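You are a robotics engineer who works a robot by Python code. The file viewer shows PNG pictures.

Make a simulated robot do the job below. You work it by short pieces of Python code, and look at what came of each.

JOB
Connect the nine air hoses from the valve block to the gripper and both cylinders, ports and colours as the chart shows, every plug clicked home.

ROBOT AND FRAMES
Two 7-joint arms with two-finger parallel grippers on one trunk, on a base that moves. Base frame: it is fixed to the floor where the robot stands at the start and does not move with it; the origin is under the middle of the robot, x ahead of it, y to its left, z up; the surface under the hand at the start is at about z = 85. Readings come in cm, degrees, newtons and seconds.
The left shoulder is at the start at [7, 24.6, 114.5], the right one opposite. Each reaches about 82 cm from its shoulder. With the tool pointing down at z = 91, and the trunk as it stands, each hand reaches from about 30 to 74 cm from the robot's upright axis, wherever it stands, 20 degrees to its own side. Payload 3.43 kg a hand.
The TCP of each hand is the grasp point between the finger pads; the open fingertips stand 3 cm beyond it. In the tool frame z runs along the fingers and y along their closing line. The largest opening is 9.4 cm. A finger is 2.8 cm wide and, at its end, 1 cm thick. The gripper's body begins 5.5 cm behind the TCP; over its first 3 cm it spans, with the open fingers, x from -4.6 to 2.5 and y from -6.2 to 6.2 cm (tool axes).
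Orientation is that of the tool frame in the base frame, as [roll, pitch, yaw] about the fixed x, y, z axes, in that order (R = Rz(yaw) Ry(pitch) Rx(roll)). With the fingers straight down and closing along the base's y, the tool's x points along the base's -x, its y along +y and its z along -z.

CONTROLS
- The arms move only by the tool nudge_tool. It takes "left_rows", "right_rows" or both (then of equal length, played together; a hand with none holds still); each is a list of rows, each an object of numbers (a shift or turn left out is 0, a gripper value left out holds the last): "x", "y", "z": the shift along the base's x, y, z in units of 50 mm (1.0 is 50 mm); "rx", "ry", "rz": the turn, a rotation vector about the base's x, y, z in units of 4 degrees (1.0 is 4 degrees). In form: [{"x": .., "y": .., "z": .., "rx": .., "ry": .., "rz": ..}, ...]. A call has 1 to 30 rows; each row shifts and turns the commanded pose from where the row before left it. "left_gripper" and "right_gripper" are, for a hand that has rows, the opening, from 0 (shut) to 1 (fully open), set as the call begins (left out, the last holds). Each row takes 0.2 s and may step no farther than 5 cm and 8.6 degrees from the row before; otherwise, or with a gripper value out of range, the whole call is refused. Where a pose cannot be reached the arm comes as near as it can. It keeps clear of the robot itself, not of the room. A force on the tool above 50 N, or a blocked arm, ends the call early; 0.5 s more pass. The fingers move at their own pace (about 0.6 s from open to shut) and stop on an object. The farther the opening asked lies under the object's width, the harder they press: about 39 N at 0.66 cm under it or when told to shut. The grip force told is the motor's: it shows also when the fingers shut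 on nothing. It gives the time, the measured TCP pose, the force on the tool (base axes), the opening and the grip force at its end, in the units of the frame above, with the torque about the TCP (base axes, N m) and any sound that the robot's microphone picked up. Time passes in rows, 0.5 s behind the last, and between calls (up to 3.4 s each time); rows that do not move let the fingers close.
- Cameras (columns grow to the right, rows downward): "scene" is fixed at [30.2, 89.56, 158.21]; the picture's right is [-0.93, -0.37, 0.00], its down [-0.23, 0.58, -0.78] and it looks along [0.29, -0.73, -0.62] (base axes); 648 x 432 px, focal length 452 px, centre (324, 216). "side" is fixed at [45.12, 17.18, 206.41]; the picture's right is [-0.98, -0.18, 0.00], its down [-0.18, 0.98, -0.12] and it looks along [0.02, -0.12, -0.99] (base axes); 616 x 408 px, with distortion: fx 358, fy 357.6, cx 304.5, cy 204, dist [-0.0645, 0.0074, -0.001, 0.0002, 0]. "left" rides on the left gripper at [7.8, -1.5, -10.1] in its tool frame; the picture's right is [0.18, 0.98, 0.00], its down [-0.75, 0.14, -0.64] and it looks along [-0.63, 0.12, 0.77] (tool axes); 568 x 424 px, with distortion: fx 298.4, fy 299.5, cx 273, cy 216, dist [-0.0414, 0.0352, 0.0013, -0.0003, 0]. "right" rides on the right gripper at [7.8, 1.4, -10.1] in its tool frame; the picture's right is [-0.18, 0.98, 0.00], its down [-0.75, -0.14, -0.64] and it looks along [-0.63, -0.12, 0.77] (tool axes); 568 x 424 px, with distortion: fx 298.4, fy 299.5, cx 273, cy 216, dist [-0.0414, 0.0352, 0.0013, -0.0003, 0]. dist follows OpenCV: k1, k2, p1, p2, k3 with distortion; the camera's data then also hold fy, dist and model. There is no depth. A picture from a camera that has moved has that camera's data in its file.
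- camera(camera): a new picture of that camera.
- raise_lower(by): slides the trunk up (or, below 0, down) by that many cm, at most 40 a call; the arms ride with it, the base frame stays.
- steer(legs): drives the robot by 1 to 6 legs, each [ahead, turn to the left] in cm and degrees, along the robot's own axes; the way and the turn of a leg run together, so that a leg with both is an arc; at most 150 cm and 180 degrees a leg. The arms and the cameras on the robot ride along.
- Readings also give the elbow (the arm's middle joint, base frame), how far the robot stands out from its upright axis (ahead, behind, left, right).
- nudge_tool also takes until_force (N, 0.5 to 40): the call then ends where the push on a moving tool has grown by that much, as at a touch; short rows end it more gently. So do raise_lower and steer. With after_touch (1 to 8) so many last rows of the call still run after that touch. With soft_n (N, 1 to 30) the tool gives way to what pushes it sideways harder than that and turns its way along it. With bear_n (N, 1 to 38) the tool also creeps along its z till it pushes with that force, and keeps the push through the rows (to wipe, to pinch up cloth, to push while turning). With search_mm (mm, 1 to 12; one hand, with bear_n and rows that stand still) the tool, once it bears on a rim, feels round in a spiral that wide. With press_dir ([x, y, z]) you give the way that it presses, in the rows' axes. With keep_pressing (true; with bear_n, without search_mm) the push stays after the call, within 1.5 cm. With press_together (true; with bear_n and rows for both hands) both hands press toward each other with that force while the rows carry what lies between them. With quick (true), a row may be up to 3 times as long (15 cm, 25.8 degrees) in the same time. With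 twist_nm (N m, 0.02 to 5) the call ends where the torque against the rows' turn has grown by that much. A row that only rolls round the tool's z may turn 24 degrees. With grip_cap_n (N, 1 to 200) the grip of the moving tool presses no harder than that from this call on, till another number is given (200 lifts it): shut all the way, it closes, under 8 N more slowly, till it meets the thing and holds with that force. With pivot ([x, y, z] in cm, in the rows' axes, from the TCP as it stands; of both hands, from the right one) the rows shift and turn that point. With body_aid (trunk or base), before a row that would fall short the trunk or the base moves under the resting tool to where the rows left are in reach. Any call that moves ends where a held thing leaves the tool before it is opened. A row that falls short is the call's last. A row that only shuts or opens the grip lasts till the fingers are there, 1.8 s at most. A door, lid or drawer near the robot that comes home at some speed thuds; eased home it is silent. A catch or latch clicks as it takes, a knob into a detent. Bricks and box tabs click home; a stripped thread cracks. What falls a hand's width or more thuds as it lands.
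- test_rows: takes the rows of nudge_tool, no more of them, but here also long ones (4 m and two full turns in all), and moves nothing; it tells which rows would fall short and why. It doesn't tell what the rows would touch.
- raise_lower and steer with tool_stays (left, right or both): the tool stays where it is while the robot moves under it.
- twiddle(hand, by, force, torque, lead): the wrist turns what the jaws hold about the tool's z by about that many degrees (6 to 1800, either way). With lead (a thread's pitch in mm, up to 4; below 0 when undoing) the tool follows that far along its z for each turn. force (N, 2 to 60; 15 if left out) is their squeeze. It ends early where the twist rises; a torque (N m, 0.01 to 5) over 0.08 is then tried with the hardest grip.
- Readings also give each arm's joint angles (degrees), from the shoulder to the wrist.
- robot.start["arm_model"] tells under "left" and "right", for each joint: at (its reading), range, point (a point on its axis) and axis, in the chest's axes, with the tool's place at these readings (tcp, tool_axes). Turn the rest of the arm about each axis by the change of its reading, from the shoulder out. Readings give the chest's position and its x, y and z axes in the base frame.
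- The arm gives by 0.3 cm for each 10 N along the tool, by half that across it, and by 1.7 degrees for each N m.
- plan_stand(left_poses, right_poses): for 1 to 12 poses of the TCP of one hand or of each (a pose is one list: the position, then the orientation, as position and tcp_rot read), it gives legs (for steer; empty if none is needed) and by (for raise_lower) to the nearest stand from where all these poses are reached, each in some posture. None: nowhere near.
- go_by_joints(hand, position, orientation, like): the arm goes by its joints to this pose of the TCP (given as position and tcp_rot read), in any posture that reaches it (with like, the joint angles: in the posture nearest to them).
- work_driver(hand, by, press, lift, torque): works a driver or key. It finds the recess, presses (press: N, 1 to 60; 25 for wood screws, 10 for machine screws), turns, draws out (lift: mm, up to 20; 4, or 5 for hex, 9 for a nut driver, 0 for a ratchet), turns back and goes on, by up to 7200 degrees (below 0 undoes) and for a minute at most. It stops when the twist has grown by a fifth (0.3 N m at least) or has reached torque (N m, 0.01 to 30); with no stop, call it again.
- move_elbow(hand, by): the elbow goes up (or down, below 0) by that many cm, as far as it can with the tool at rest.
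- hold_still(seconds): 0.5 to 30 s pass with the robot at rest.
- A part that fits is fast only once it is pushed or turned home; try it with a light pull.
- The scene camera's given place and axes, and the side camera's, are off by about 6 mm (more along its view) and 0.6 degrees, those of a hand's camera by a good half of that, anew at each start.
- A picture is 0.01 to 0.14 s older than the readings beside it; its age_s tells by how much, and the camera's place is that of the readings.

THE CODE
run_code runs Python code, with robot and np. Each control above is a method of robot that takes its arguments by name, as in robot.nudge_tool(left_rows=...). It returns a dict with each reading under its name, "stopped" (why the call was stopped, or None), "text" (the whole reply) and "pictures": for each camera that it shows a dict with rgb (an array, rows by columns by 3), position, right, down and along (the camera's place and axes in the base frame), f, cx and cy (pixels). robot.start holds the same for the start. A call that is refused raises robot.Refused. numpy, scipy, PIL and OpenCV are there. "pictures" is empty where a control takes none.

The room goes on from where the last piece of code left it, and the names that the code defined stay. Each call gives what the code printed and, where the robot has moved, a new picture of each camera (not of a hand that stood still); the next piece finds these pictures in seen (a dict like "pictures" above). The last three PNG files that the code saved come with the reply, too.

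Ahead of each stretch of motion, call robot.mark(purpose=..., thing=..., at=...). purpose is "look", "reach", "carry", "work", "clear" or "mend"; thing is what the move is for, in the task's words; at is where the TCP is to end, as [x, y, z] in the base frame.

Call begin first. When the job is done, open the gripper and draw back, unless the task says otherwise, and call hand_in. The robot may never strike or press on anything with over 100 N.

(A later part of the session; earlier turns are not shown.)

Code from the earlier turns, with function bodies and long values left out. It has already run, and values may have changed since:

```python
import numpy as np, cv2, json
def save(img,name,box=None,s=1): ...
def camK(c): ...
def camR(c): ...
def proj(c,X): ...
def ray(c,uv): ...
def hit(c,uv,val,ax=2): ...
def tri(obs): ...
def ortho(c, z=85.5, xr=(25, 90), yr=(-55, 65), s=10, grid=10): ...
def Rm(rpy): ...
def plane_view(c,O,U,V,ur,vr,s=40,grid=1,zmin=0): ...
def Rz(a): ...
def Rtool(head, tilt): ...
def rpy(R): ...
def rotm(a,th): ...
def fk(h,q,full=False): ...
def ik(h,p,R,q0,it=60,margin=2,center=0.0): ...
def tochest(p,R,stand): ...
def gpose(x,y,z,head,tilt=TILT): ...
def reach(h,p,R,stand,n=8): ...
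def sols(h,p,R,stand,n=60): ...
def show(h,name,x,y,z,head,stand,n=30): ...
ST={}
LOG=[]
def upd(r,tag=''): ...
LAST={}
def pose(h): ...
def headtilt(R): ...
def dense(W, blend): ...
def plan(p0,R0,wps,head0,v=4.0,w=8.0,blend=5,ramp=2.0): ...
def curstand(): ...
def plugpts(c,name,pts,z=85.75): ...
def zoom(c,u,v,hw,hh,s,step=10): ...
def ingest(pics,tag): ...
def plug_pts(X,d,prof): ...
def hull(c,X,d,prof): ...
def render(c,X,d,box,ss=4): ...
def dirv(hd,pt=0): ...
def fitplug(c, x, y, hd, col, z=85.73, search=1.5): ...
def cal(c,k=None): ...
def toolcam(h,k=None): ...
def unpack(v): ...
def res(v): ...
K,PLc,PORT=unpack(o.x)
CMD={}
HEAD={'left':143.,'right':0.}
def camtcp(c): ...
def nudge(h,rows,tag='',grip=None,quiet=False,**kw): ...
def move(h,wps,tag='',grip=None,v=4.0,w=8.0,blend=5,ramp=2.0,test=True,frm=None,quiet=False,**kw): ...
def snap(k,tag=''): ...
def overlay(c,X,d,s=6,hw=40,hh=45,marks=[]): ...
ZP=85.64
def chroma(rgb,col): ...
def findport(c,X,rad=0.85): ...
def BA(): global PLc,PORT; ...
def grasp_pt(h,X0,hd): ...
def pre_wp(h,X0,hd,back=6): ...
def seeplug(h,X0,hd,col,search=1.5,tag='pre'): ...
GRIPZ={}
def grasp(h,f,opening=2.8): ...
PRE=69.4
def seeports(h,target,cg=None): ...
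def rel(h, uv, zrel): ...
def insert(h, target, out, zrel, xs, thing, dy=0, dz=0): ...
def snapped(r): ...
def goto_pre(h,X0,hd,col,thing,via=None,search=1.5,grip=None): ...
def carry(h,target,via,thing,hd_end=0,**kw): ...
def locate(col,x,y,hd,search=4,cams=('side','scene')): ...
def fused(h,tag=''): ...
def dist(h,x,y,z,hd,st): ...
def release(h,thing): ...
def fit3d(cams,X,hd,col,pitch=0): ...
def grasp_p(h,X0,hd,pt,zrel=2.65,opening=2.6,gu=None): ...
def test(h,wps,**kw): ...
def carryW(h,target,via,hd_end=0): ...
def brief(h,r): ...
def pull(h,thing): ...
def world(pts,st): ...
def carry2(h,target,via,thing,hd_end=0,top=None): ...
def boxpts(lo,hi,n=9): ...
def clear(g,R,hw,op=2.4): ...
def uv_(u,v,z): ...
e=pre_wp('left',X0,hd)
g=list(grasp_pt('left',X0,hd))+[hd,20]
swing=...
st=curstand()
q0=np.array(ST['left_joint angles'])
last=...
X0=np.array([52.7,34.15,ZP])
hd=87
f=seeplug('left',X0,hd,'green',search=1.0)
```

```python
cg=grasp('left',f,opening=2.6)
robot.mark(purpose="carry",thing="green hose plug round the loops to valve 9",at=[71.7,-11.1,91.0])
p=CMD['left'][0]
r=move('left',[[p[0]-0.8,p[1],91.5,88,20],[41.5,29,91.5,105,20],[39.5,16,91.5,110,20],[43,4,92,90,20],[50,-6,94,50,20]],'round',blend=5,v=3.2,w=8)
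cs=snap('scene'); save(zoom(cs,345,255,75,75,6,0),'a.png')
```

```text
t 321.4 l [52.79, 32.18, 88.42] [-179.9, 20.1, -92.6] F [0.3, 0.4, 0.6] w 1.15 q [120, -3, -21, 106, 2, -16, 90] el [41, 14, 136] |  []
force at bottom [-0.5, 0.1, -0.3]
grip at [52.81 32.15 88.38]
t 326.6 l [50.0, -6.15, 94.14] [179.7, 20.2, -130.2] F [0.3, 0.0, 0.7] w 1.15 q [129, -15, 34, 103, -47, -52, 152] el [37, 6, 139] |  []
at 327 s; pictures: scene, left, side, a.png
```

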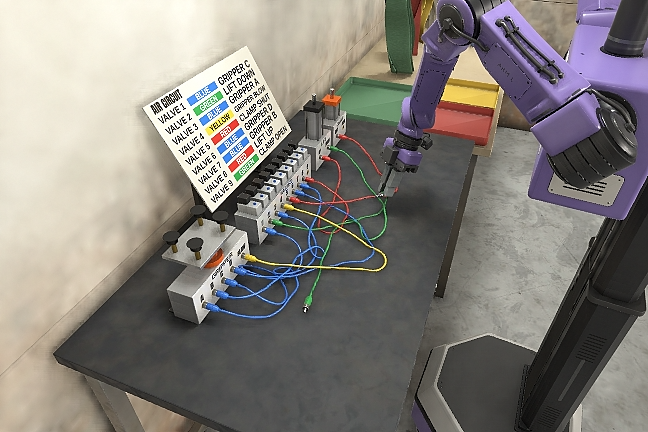

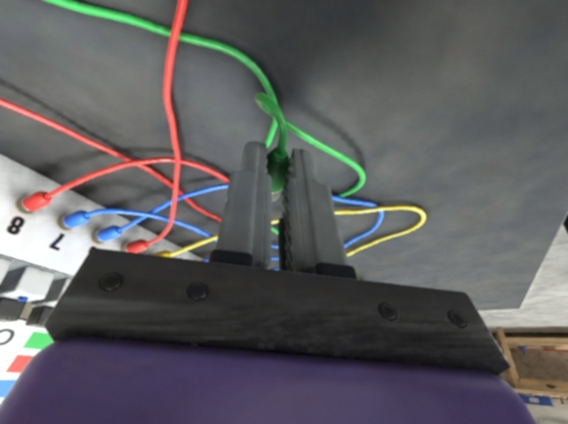

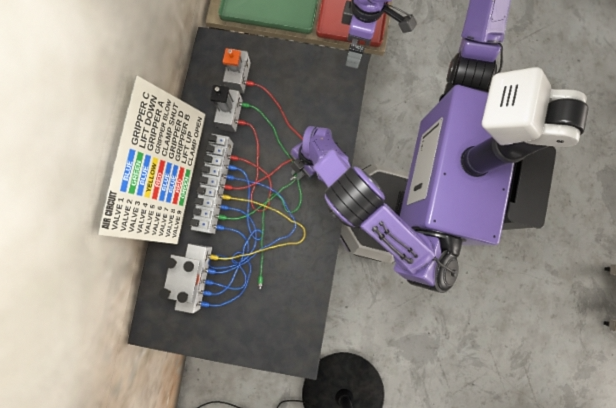

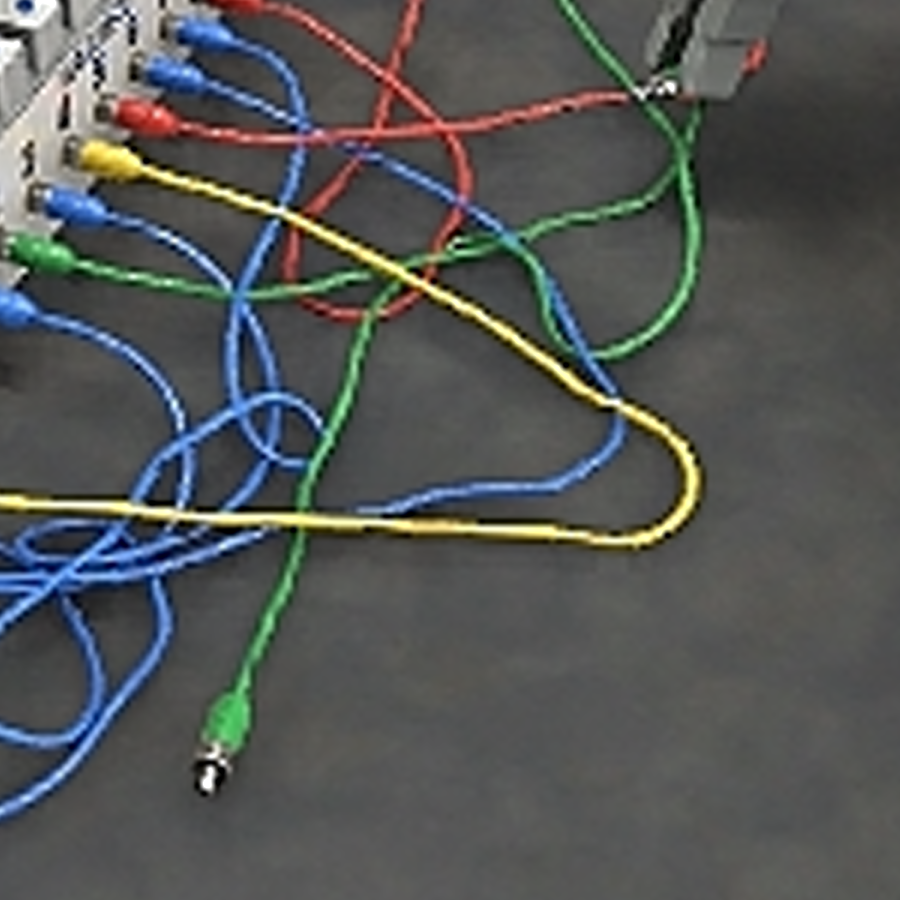

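```python
y=PORT['V9'][1]-0.05; z=PORT['V9'][2]+GRIPZ['left']-85.66+0.03
r=move('left',[[57,-11,97,20,20],[64,y,97,0,20],[67.6,y,z+3.2,0,20],[PRE,y,z,0,20]],'preV9',blend=4,w=8.5,ramp=1.8)
out=seeports('left','V9',cg)
```

```text
t 329.3 l [69.31, -11.01, 91.17] [179.7, 20.0, 179.9] F [-0.8, -0.3, 0.1] w 1.15 q [99, -6, 42, 58, -58, -54, 79] el [43, 10, 126] |  []
est [ 69.36 -11.03  91.12] []
at 329 s; pictures: scene, left, side, a.png
```

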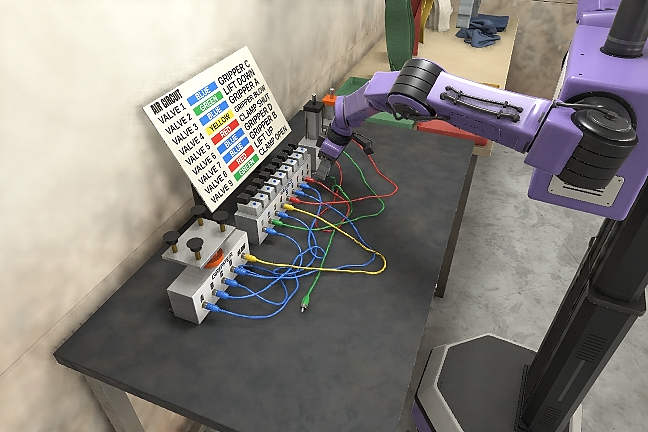

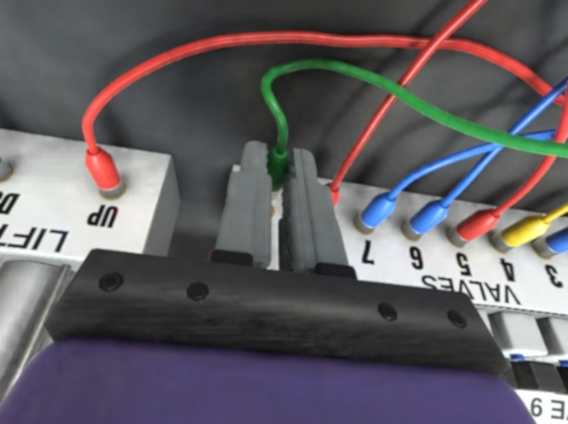

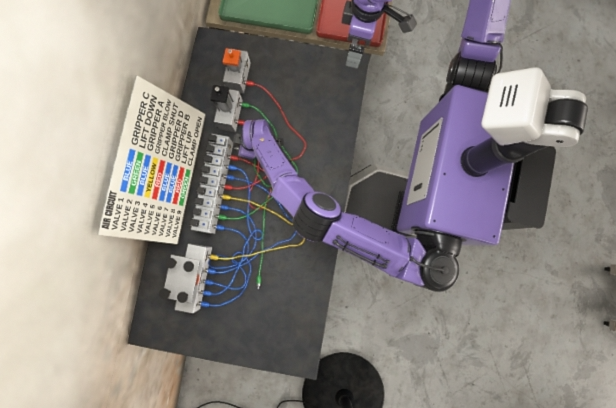

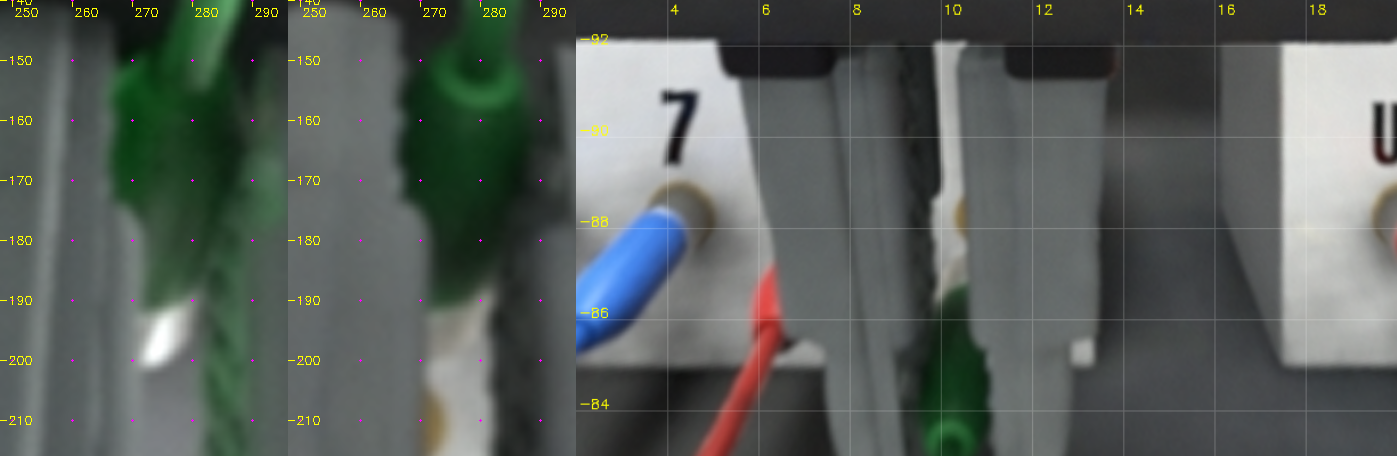

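```python
r=insert('left','V9',[],2.69,71.75,'green hose plug into valve 9',dy=-0.05,dz=-0.03)
ok=snapped(r) and pull('left','the plug in valve 9')
x=hit(snap('side'),(259,286),ZP)[0]; print(x)
o=locate('green',x[0],x[1],92,1.2)
if ok:
    p=release('left','green hose plug in valve 9')
    X0=(o[0][0]+o[1][0])/2; hd=(o[0][1]+o[1][1])/2
    f=goto_pre('left',X0,hd,'green','last plug of the last green hose',via=[[63,2,100,20,20],[57,22,98,75,20]])
    g=list(grasp_pt('left',f[0],f[1]))+[f[1],20]
    sw=[[g[0]-0.8,g[1],91.5,f[1],20],[42,28,91.5,105,20],[39,16,91.5,110,20],[43,4,92,90,20],[50,-4,96,50,20]]
    print(test('left',[g]+sw))
```

```text
t 332.2 l [71.73, -10.94, 90.96] [179.6, 19.2, 179.9] F [-16.4, 4.1, 3.0] w 1.15 q [93, -8, 44, 44, -53, -59, 71] el [43, 9, 123] |  ['heard: snap']
aim -11.05 90.95 M [0.15, 0.38, 0.17]
pull [5.6, 0.1, 3.2] moved -0.24 HOLDS
[56.39985037 33.10382312 85.64      ]
side [57.2  31.95 85.64] 95 1.43
scene [57.22 31.98 85.64] 93 1.3
t 339.4 l [57.09, 27.87, 93.89] [-179.9, 19.1, -85.6] F [0.3, -1.0, 0.2] w 2.09 q [130, 22, 3, 100, -46, -50, 146] el [38, 26, 139] |  []
fit [57.28 32.02 85.64] 96.3 1.06 est [57.18 27.88 93.89]
every row is in reach
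at 339 s; pictures: scene, left, side, a.png
```

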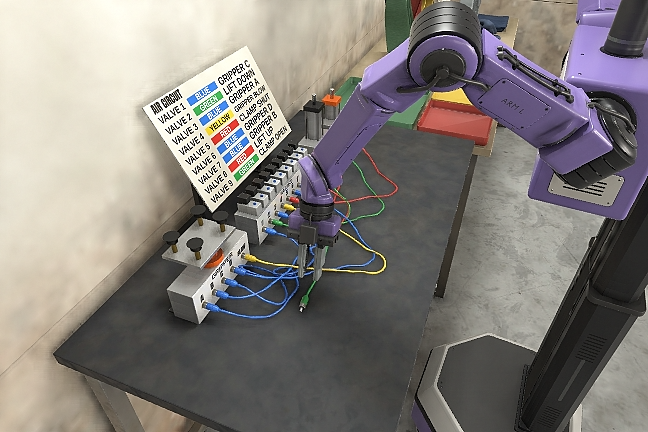

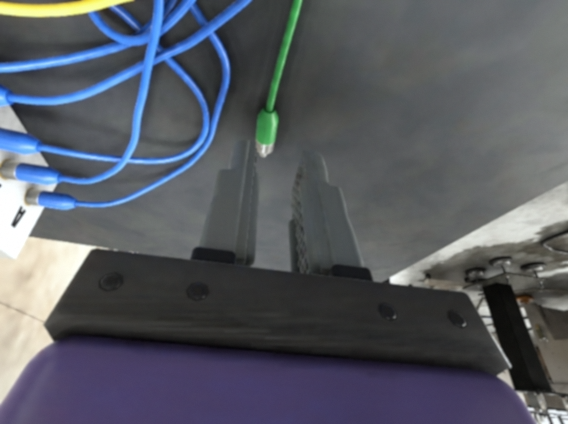

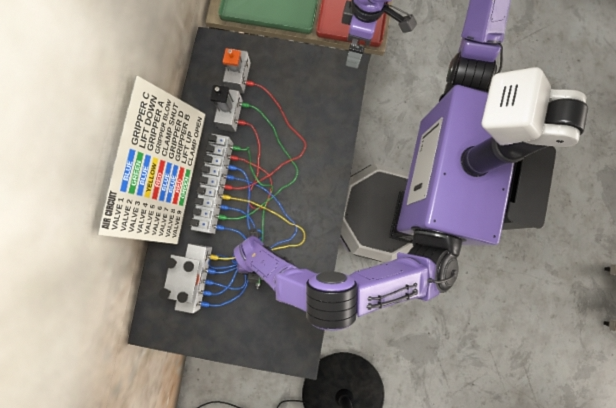

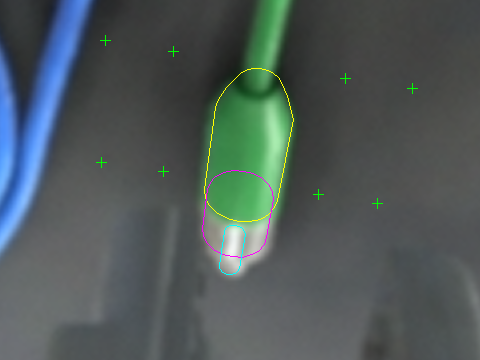

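```python
cg=grasp('left',f,opening=2.4)
robot.mark(purpose="carry",thing="green hose plug round the loops to clamp OPEN",at=[71.7,-41.0,91.0])
p=CMD['left'][0]
r=move('left',[[p[0]-1.5,p[1],91.5,97,20],[42,28,91.5,105,20],[39,16,91.5,110,20],[43,4,92,90,20],[52,-14,96,35,20]],'round',blend=5,v=3.2,w=8)
cs=snap('scene'); save(zoom(cs,345,225,75,75,6,0),'a.png')
```

```text
t 341.9 l [57.47, 30.18, 88.29] [180.0, 20.3, -83.7] F [0.5, 0.0, 2.8] w 1.14 q [120, 22, 2, 94, -48, -46, 147] el [40, 26, 134] |  []
force at bottom [0.2, 0.3, 1.2]
grip at [57.44 30.08 88.25]
t 347.0 l [52.08, -13.98, 95.97] [179.9, 19.9, -145.3] F [0.4, 0.4, -0.1] w 1.14 q [123, -16, 42, 91, -48, -62, 142] el [38, 5, 137] |  []
at 347 s; pictures: scene, left, side, a.png
```

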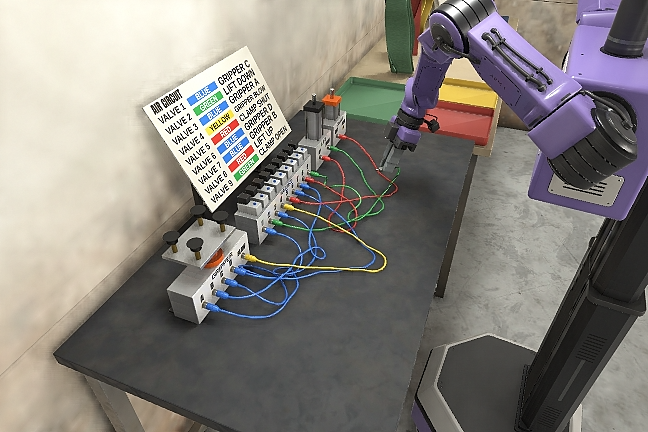

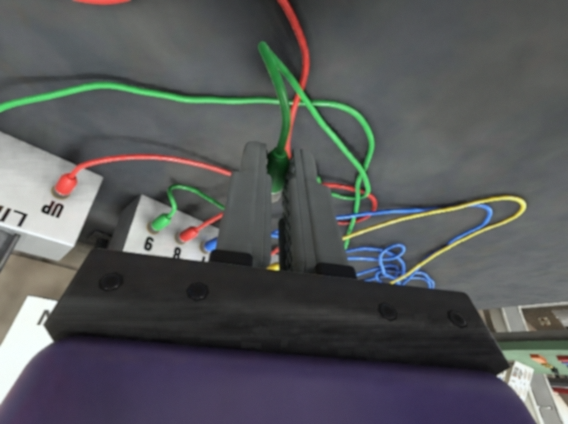

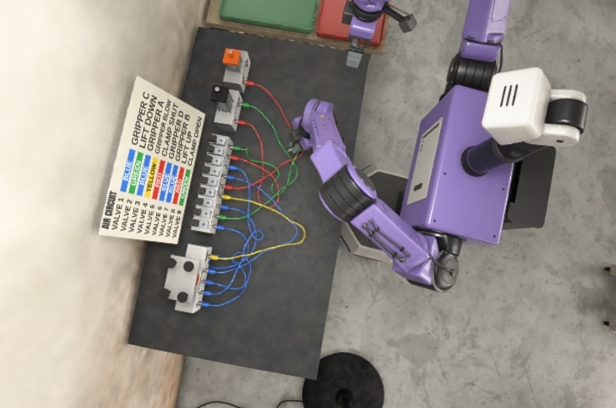

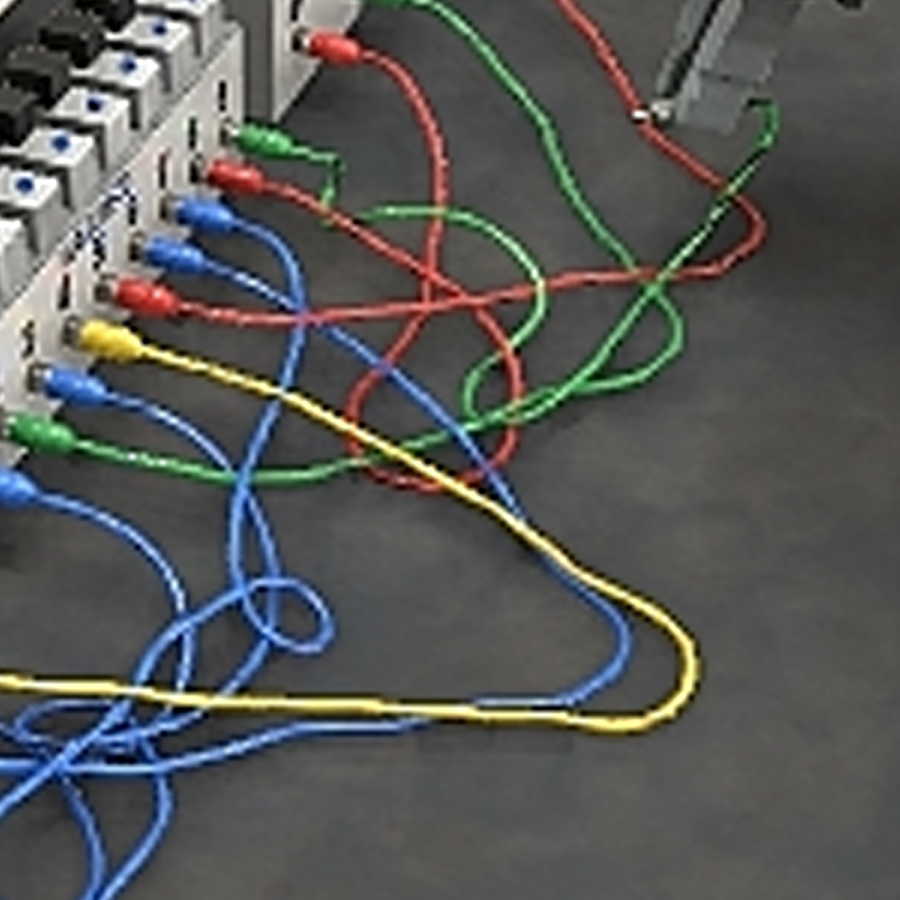

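```python
r=upd(robot.steer(legs=[[0,-48]],tool_stays='left'),'steer'); brief('left',r); print(ST['robot x, y, heading'],ST['chest position'])
CMD['left']=pose('left'); HEAD['left']=headtilt(CMD['left'][1])[0]
y=PORT['OPEN'][1]-0.1; z=PORT['OPEN'][2]+GRIPZ['left']-85.66+0.03
print(test('left',[[57,-32,96,10,20],[65,y,93,0,20],[71.8,y,z,0,20]]))
```

```text
t 354.4 l [52.02, -13.25, 96.03] [-179.8, 20.0, -144.1] F [-0.8, -0.2, -0.2] w 1.14 q [148, 11, 0, 138, -71, -34, 168] el [45, -8, 146] |  []
[5.8, -6.83, -51.7] [5.84, -6.92, 123.53]
every row is in reach
at 354 s; pictures: scene, right, left, side
```

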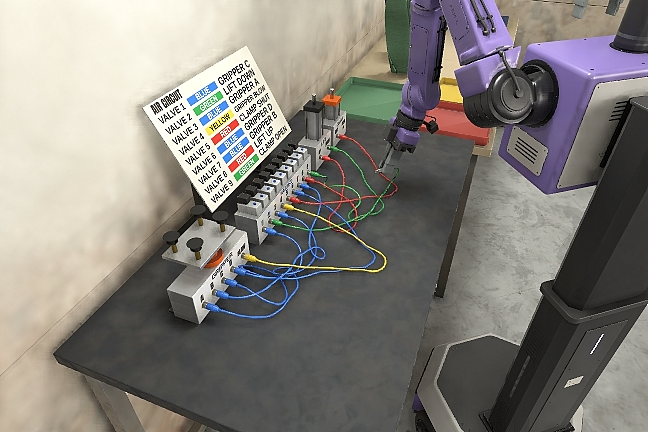

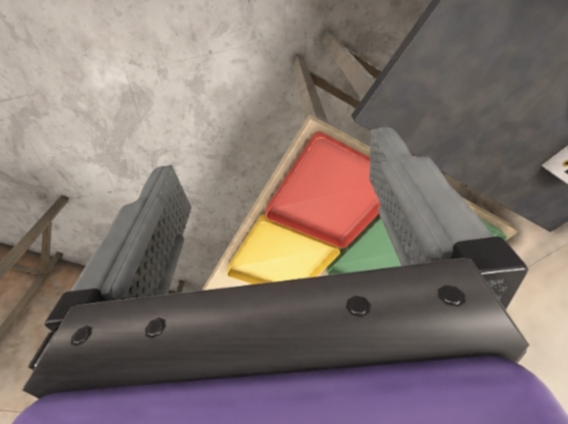

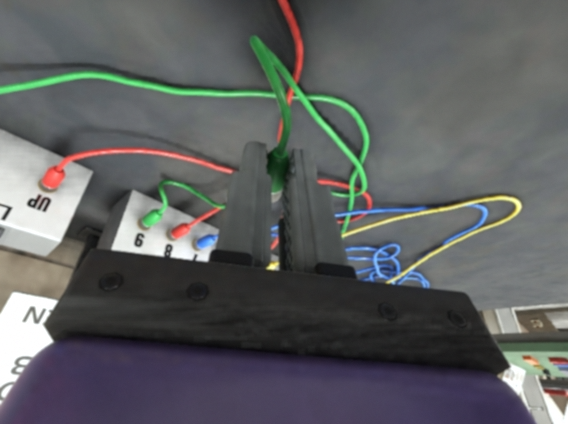

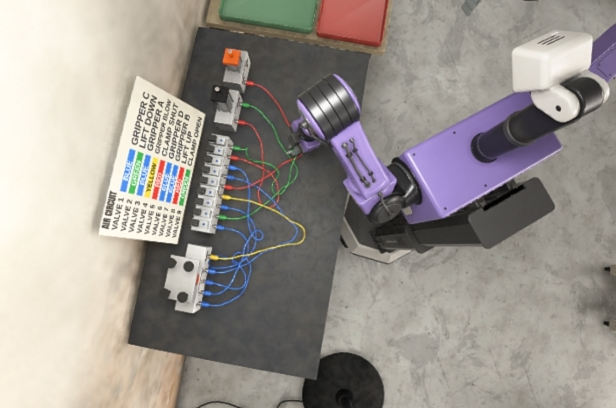

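```python
r=move('left',[[58,-32,95,8,20]],'toOPEN',v=2.5)
cs=snap('scene'); save(zoom(cs,350,195,65,60,7,0),'a.png')
```

```text
t 356.9 l [57.96, -32.0, 95.0] [179.8, 19.9, -172.1] F [0.2, 0.2, -0.7] w 1.14 q [130, 10, 15, 104, -57, -45, 131] el [48, -13, 139] |  []
at 357 s; pictures: scene, left, side, a.png
```

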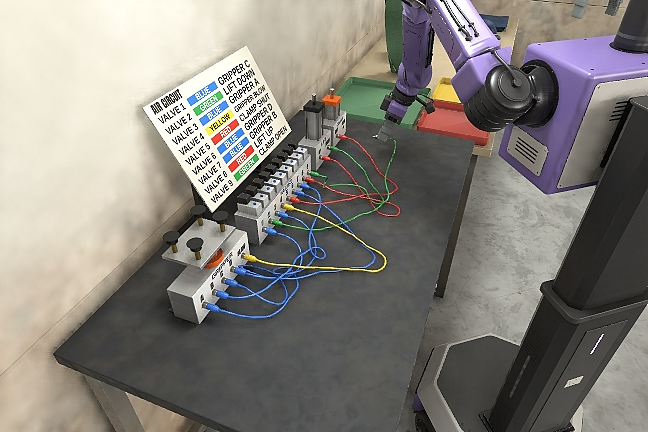

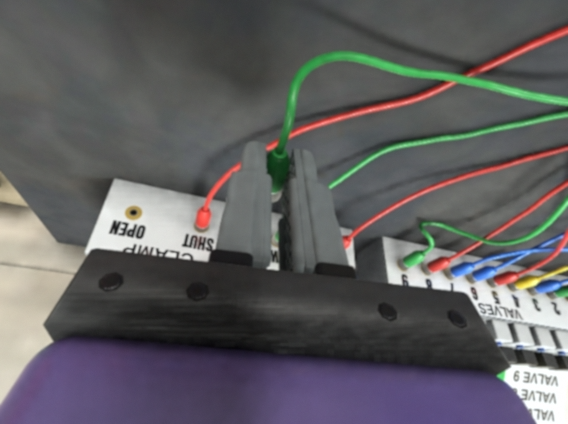

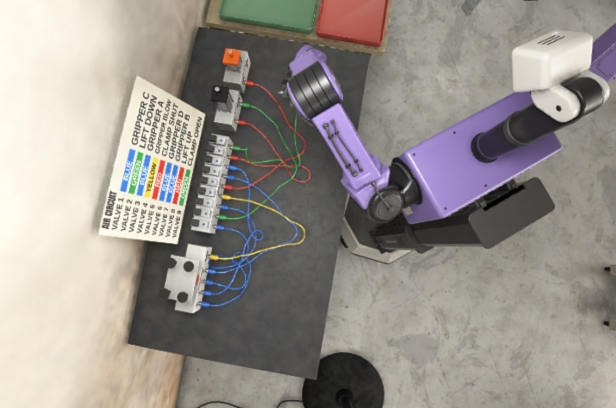

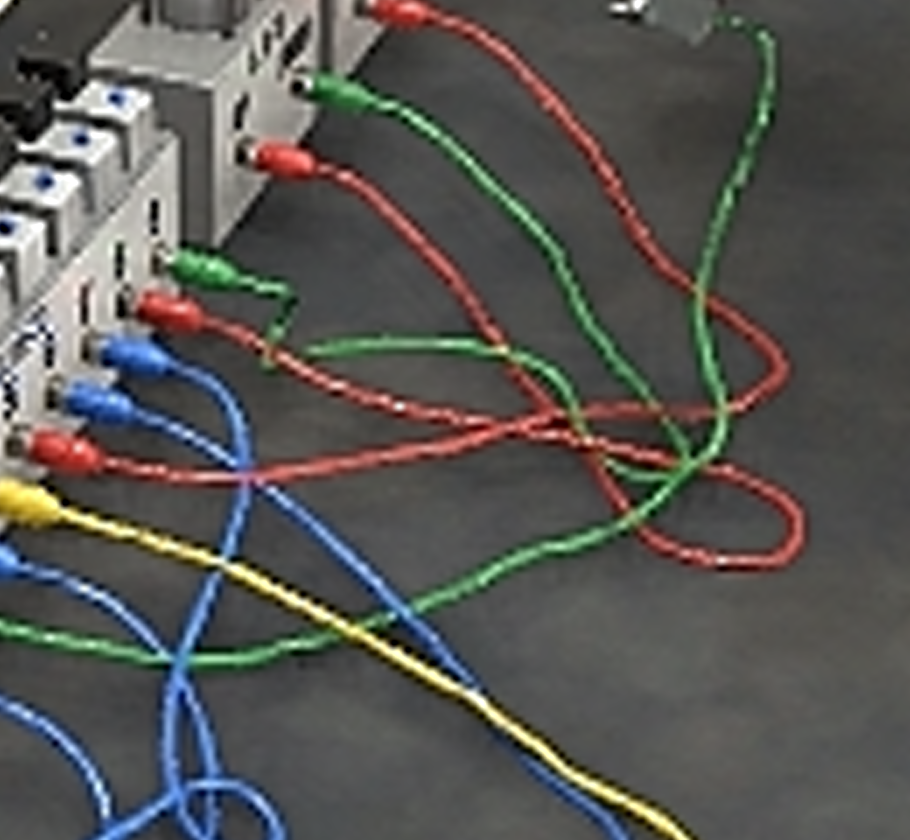

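```python
r=move('left',[[64.5,y,93.2,0,20],[PRE,y,z,0,20]],'preOPEN',v=1.2,blend=4,ramp=1.5,until_force=4)
out=seeports('left','OPEN',cg)
cs=snap('scene'); save(zoom(cs,350,185,65,60,6,0),'b.png')
```

```text
t 364.0 l [69.3, -40.97, 90.81] [-179.6, 19.8, -179.9] F [-0.9, 0.5, -0.5] w 1.14 q [104, 14, 25, 60, -47, -54, 101] el [51, -16, 128] |  []
est [ 69.32 -40.95  90.83] []
at 364 s; pictures: scene, left, side, a.png, b.png
```

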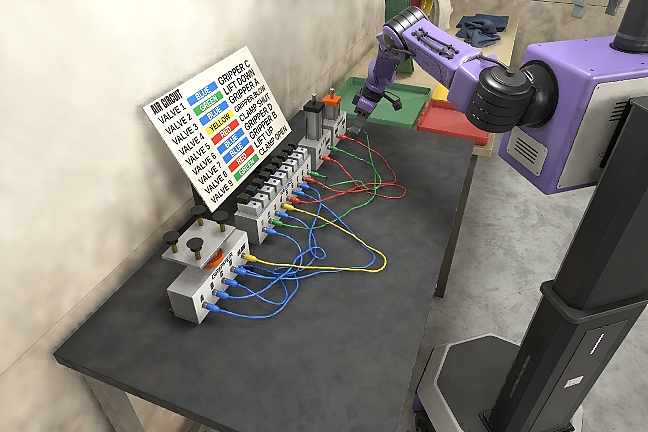

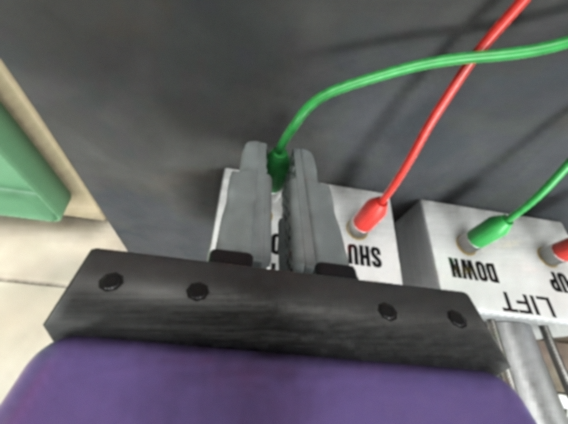

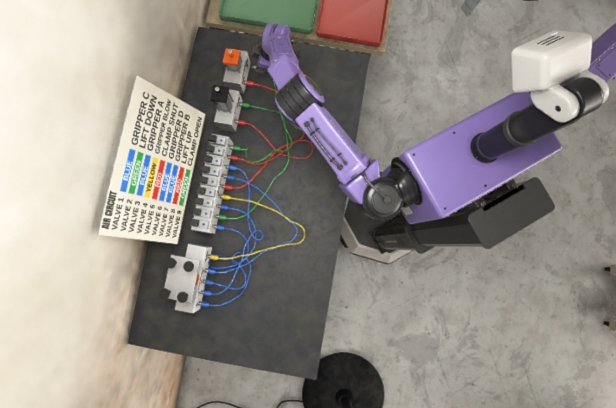

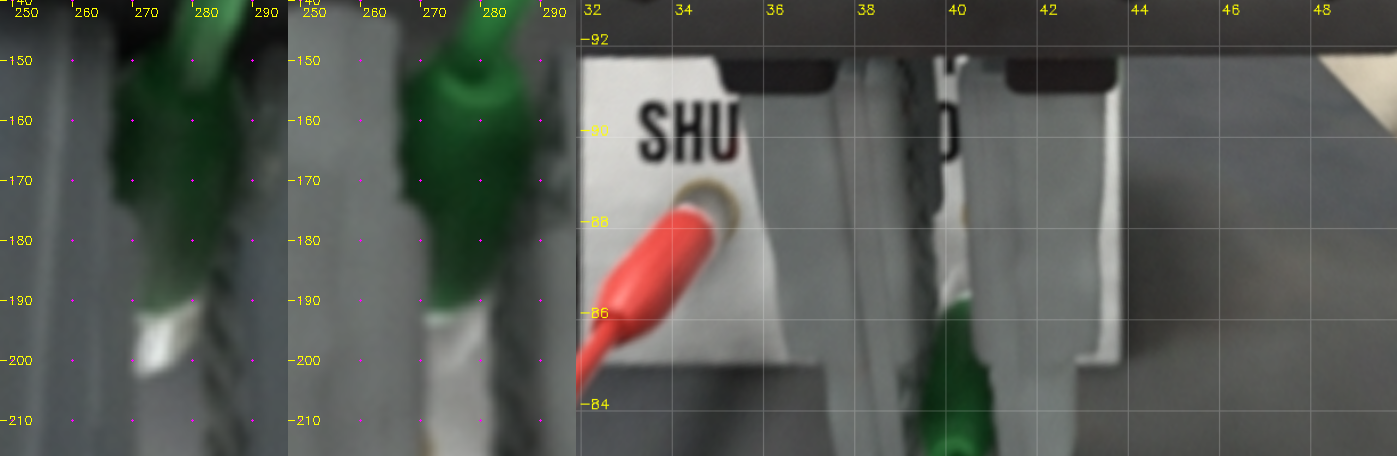

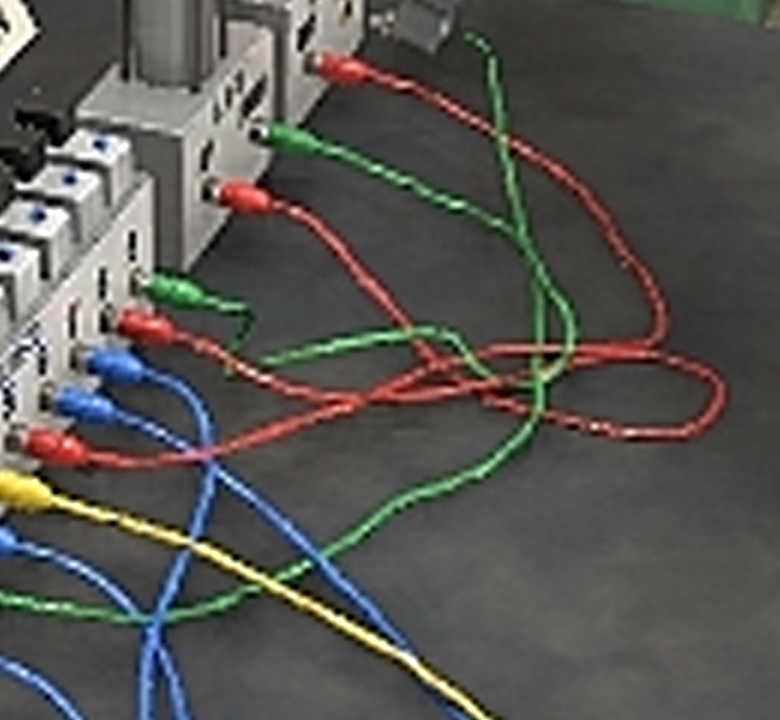

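```python
r=insert('left','OPEN',[],2.63,71.74,'green hose plug into clamp OPEN',dy=-0.14,dz=0.02)
ok=snapped(r) and pull('left','the plug in clamp OPEN')
```

```text
t 366.8 l [71.85, -40.94, 91.02] [-179.6, 19.2, 179.9] F [-13.8, 1.1, -0.1] w 1.14 q [100, 15, 27, 52, -44, -57, 94] el [52, -16, 126] |  ['heard: snap']
aim -41.05 90.94 M [-0.02, 0.31, -0.04]
pull [4.1, -3.7, 0.3] moved -0.24 HOLDS
at 369 s; pictures: scene, left, side
```

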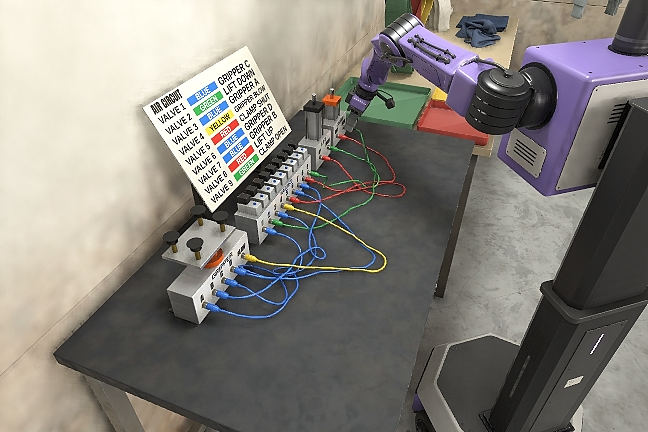

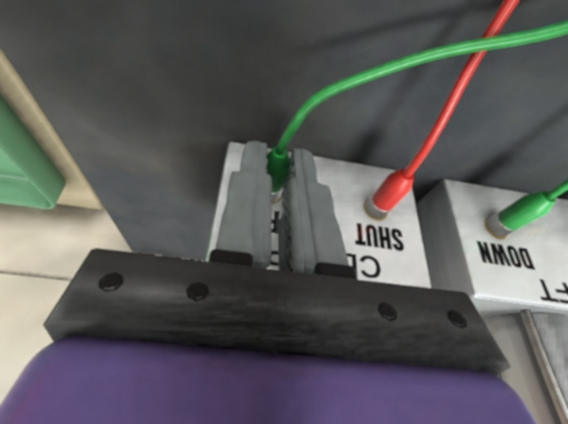

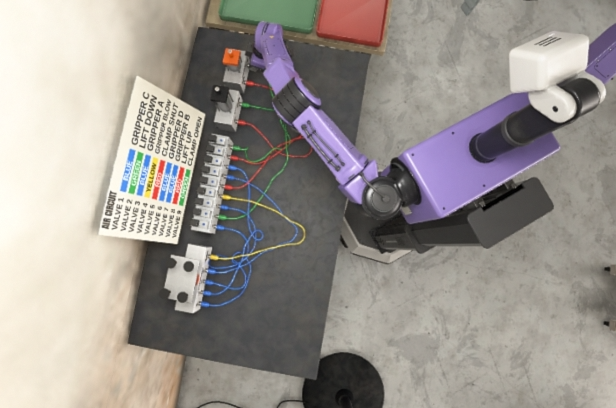

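```python
p=release('left','green hose plug in clamp OPEN')
robot.mark(purpose="clear",thing="finished air circuit",at=[50,-36,110])
r=move('left',[[p[0]-1.2,p[1],p[2]+3.8,0,20],[66,-40,99,3,20]],'back',blend=2.5,ramp=1.2,quiet=True)
r=move('left',[[50,-36,110,20,10]],'back',grip=9.4,ramp=1.5)
cs=snap('scene'); cd=snap('side'); c=snap('left')
save(np.vstack([plane_view(cd,[0,0,88.3],[0,-1,0],[-1,0,0],(-46,46),(-78,-40),s=14,grid=0),plane_view(cs,[0,0,88.3],[0,-1,0],[-1,0,0],(-46,46),(-78,-62),s=14,grid=0)]),'a.png')
cols=dict(V1='blue',V2='green',V3='blue',V4='yellow',V5='red',V6='blue',V7='blue',V8='red',V9='green',A='blue',B='blue',C='blue',D='blue',BLOW='yellow',UP='red',DOWN='green',SHUT='red',OPEN='green')
for n,col in cols.items():
    f=fitplug(cd,73.4,PORT[n][1],0,col,z=88.3,search=0.7)
    print(n,col,None if f is None else (np.round(f[0][:2]-[0,PORT[n][1]],2).tolist(),round(f[2],1)),end=' | ')
print(); print([(t,[l for l in r_['text'].split('\n') if l.startswith('heard')]) for t,r_ in LOG if 'heard' in r_.get('text','')])
```

```text
t 373.8 l [49.83, -36.06, 109.97] [179.4, 10.0, -159.9] F [-0.3, -0.4, 0.1] w 9.41 q [146, 14, 30, 102, -23, -72, 135] el [45, -8, 145] |  []
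V1 blue ([73.31, 0.07], 1.5) | V2 green ([73.34, 0.07], 1.5) | V3 blue ([73.31, 0.12], 1.5) | V4 yellow ([73.43, 0.09], 1.5) | V5 red ([73.49, -0.04], 1.5) | V6 blue ([73.35, 0.07], 1.5) | V7 blue ([73.31, 0.14], 1.6) | V8 red ([73.31, -0.03], 1.6) | V9 green ([73.31, -0.02], 1.5) | A blue ([73.39, 0.05], 1.5) | B blue ([73.27, 0.14], 1.5) | C blue ([73.3, 0.17], 1.5) | D blue ([72.92, -0.11], 1.6) | BLOW yellow ([73.63, -0.01], 1.5) | UP red ([73.4, 0.02], 1.6) | DOWN green ([73.36, 0.09], 1.4) | SHUT red ([73.57, -0.07], 1.6) | OPEN green ([73.46, -0.02], 1.4) | 
[('insC2', ['heard: snap']), ('insV1', ['heard: snap']), ('insA', ['heard: snap']), ('insV3', ['heard: snap']), ('insDOWN', ['heard: snap']), ('insV2', ['heard: snap']), ('insV6', ['heard: snap']), ('insD', ['heard: snap']), ('insV7', ['heard: snap']), ('insB', ['heard: snap']), ('insBLOW', ['heard: snap']), ('insV4', ['heard: snap']), ('insV8', ['heard: snap']), ('insUP', ['heard: snap']), ('insV5', ['heard: snap']), ('insSHUT', ['heard: snap']), ('insV9', ['heard: snap']), ('insOPEN', ['heard: snap'])]
at 374 s; pictures: scene, left, side, a.png
```

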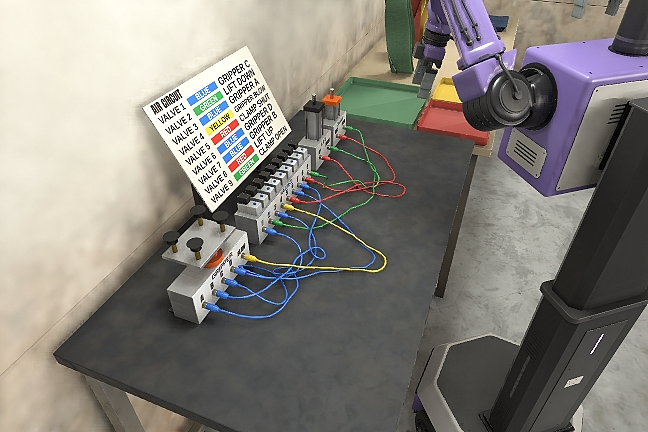

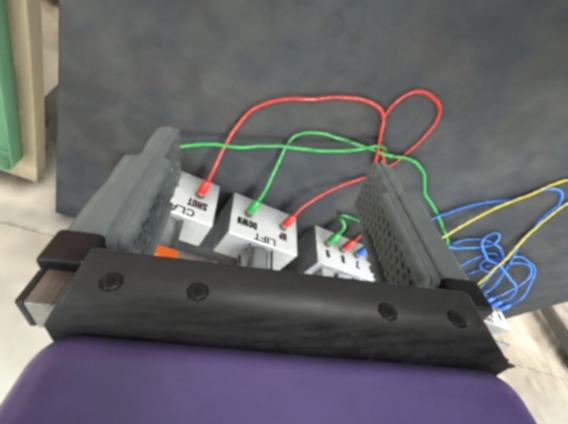

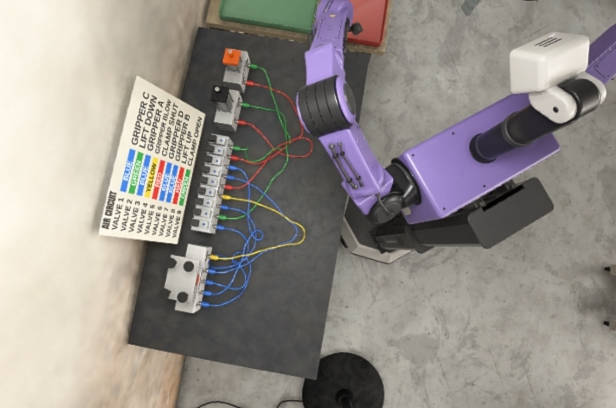

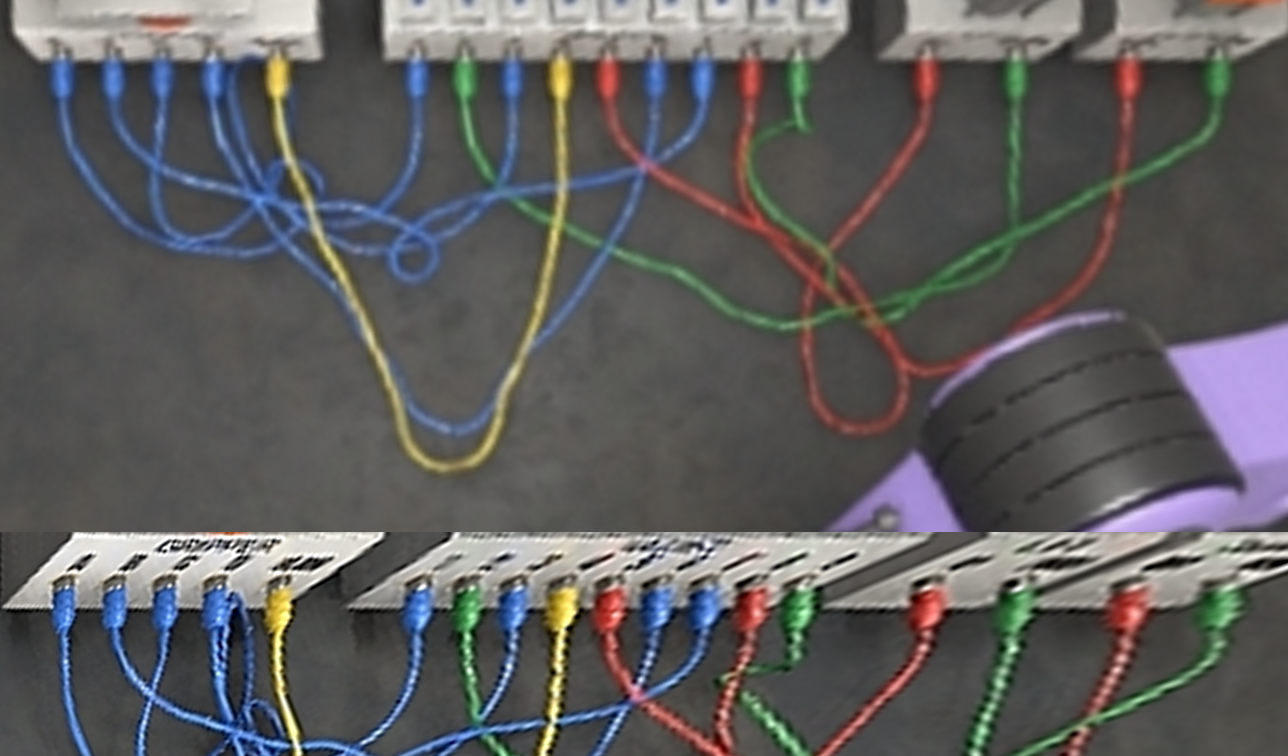

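```python
a=np.mean([robot.camera(camera='scene')['pictures']['scene']['rgb'].astype(float) for _ in range(3)],0).astype(np.uint8)
src=np.float32([[142,108],[246,46],[292,130],[212,213]]); M=cv2.getPerspectiveTransform(src,np.float32([[0,0],[640,0],[640,480],[0,480]]))
ch=cv2.warpPerspective(a,M,(640,480),flags=cv2.INTER_CUBIC)
save(np.hstack([ch,zoom(dict(rgb=a),232,280,36,30,8,0)]),'a.png')
cs=cal(dict(LAST['scene'],rgb=a))
for n in('A','B','C','D','BLOW'):
    uv=[proj(cs,[x,PORT[n][1],88.3])[0] for x in np.arange(75,71,-0.05)]
    m=cv2.remap(chroma(a,cols[n]),np.float32(uv)[None,:,0],np.float32(uv)[None,:,1],cv2.INTER_LINEAR)[0]
    print(n,round(75-0.05*int(np.argmax(m>0.3)),2),end=' | ')
```

```text
A 74.0 | B 73.95 | C 74.0 | D 73.95 | BLOW 73.95 |
at 374 s; pictures: a.png
```

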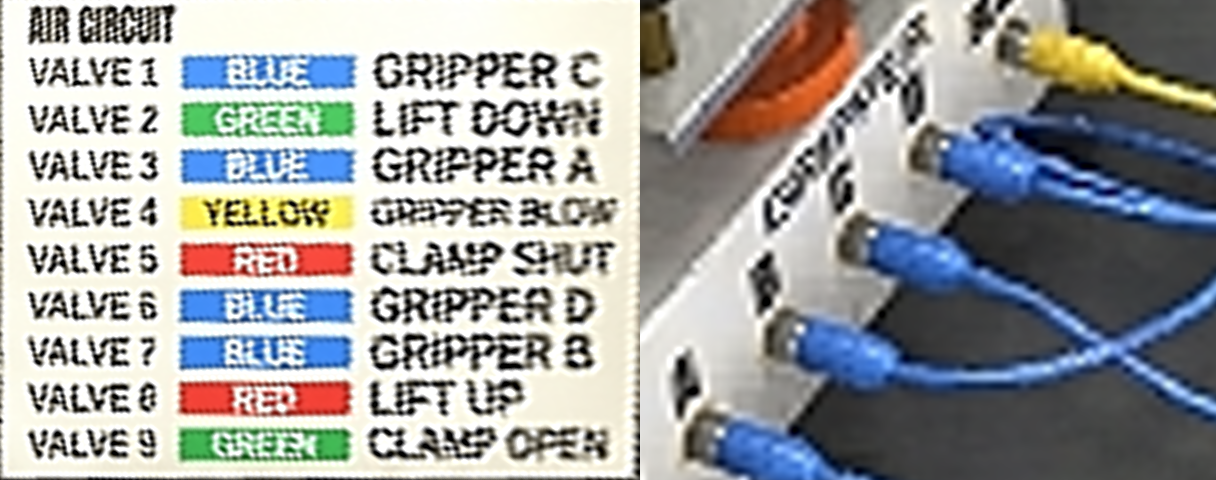

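Request:
hand_in()

```text
Handed in.
```

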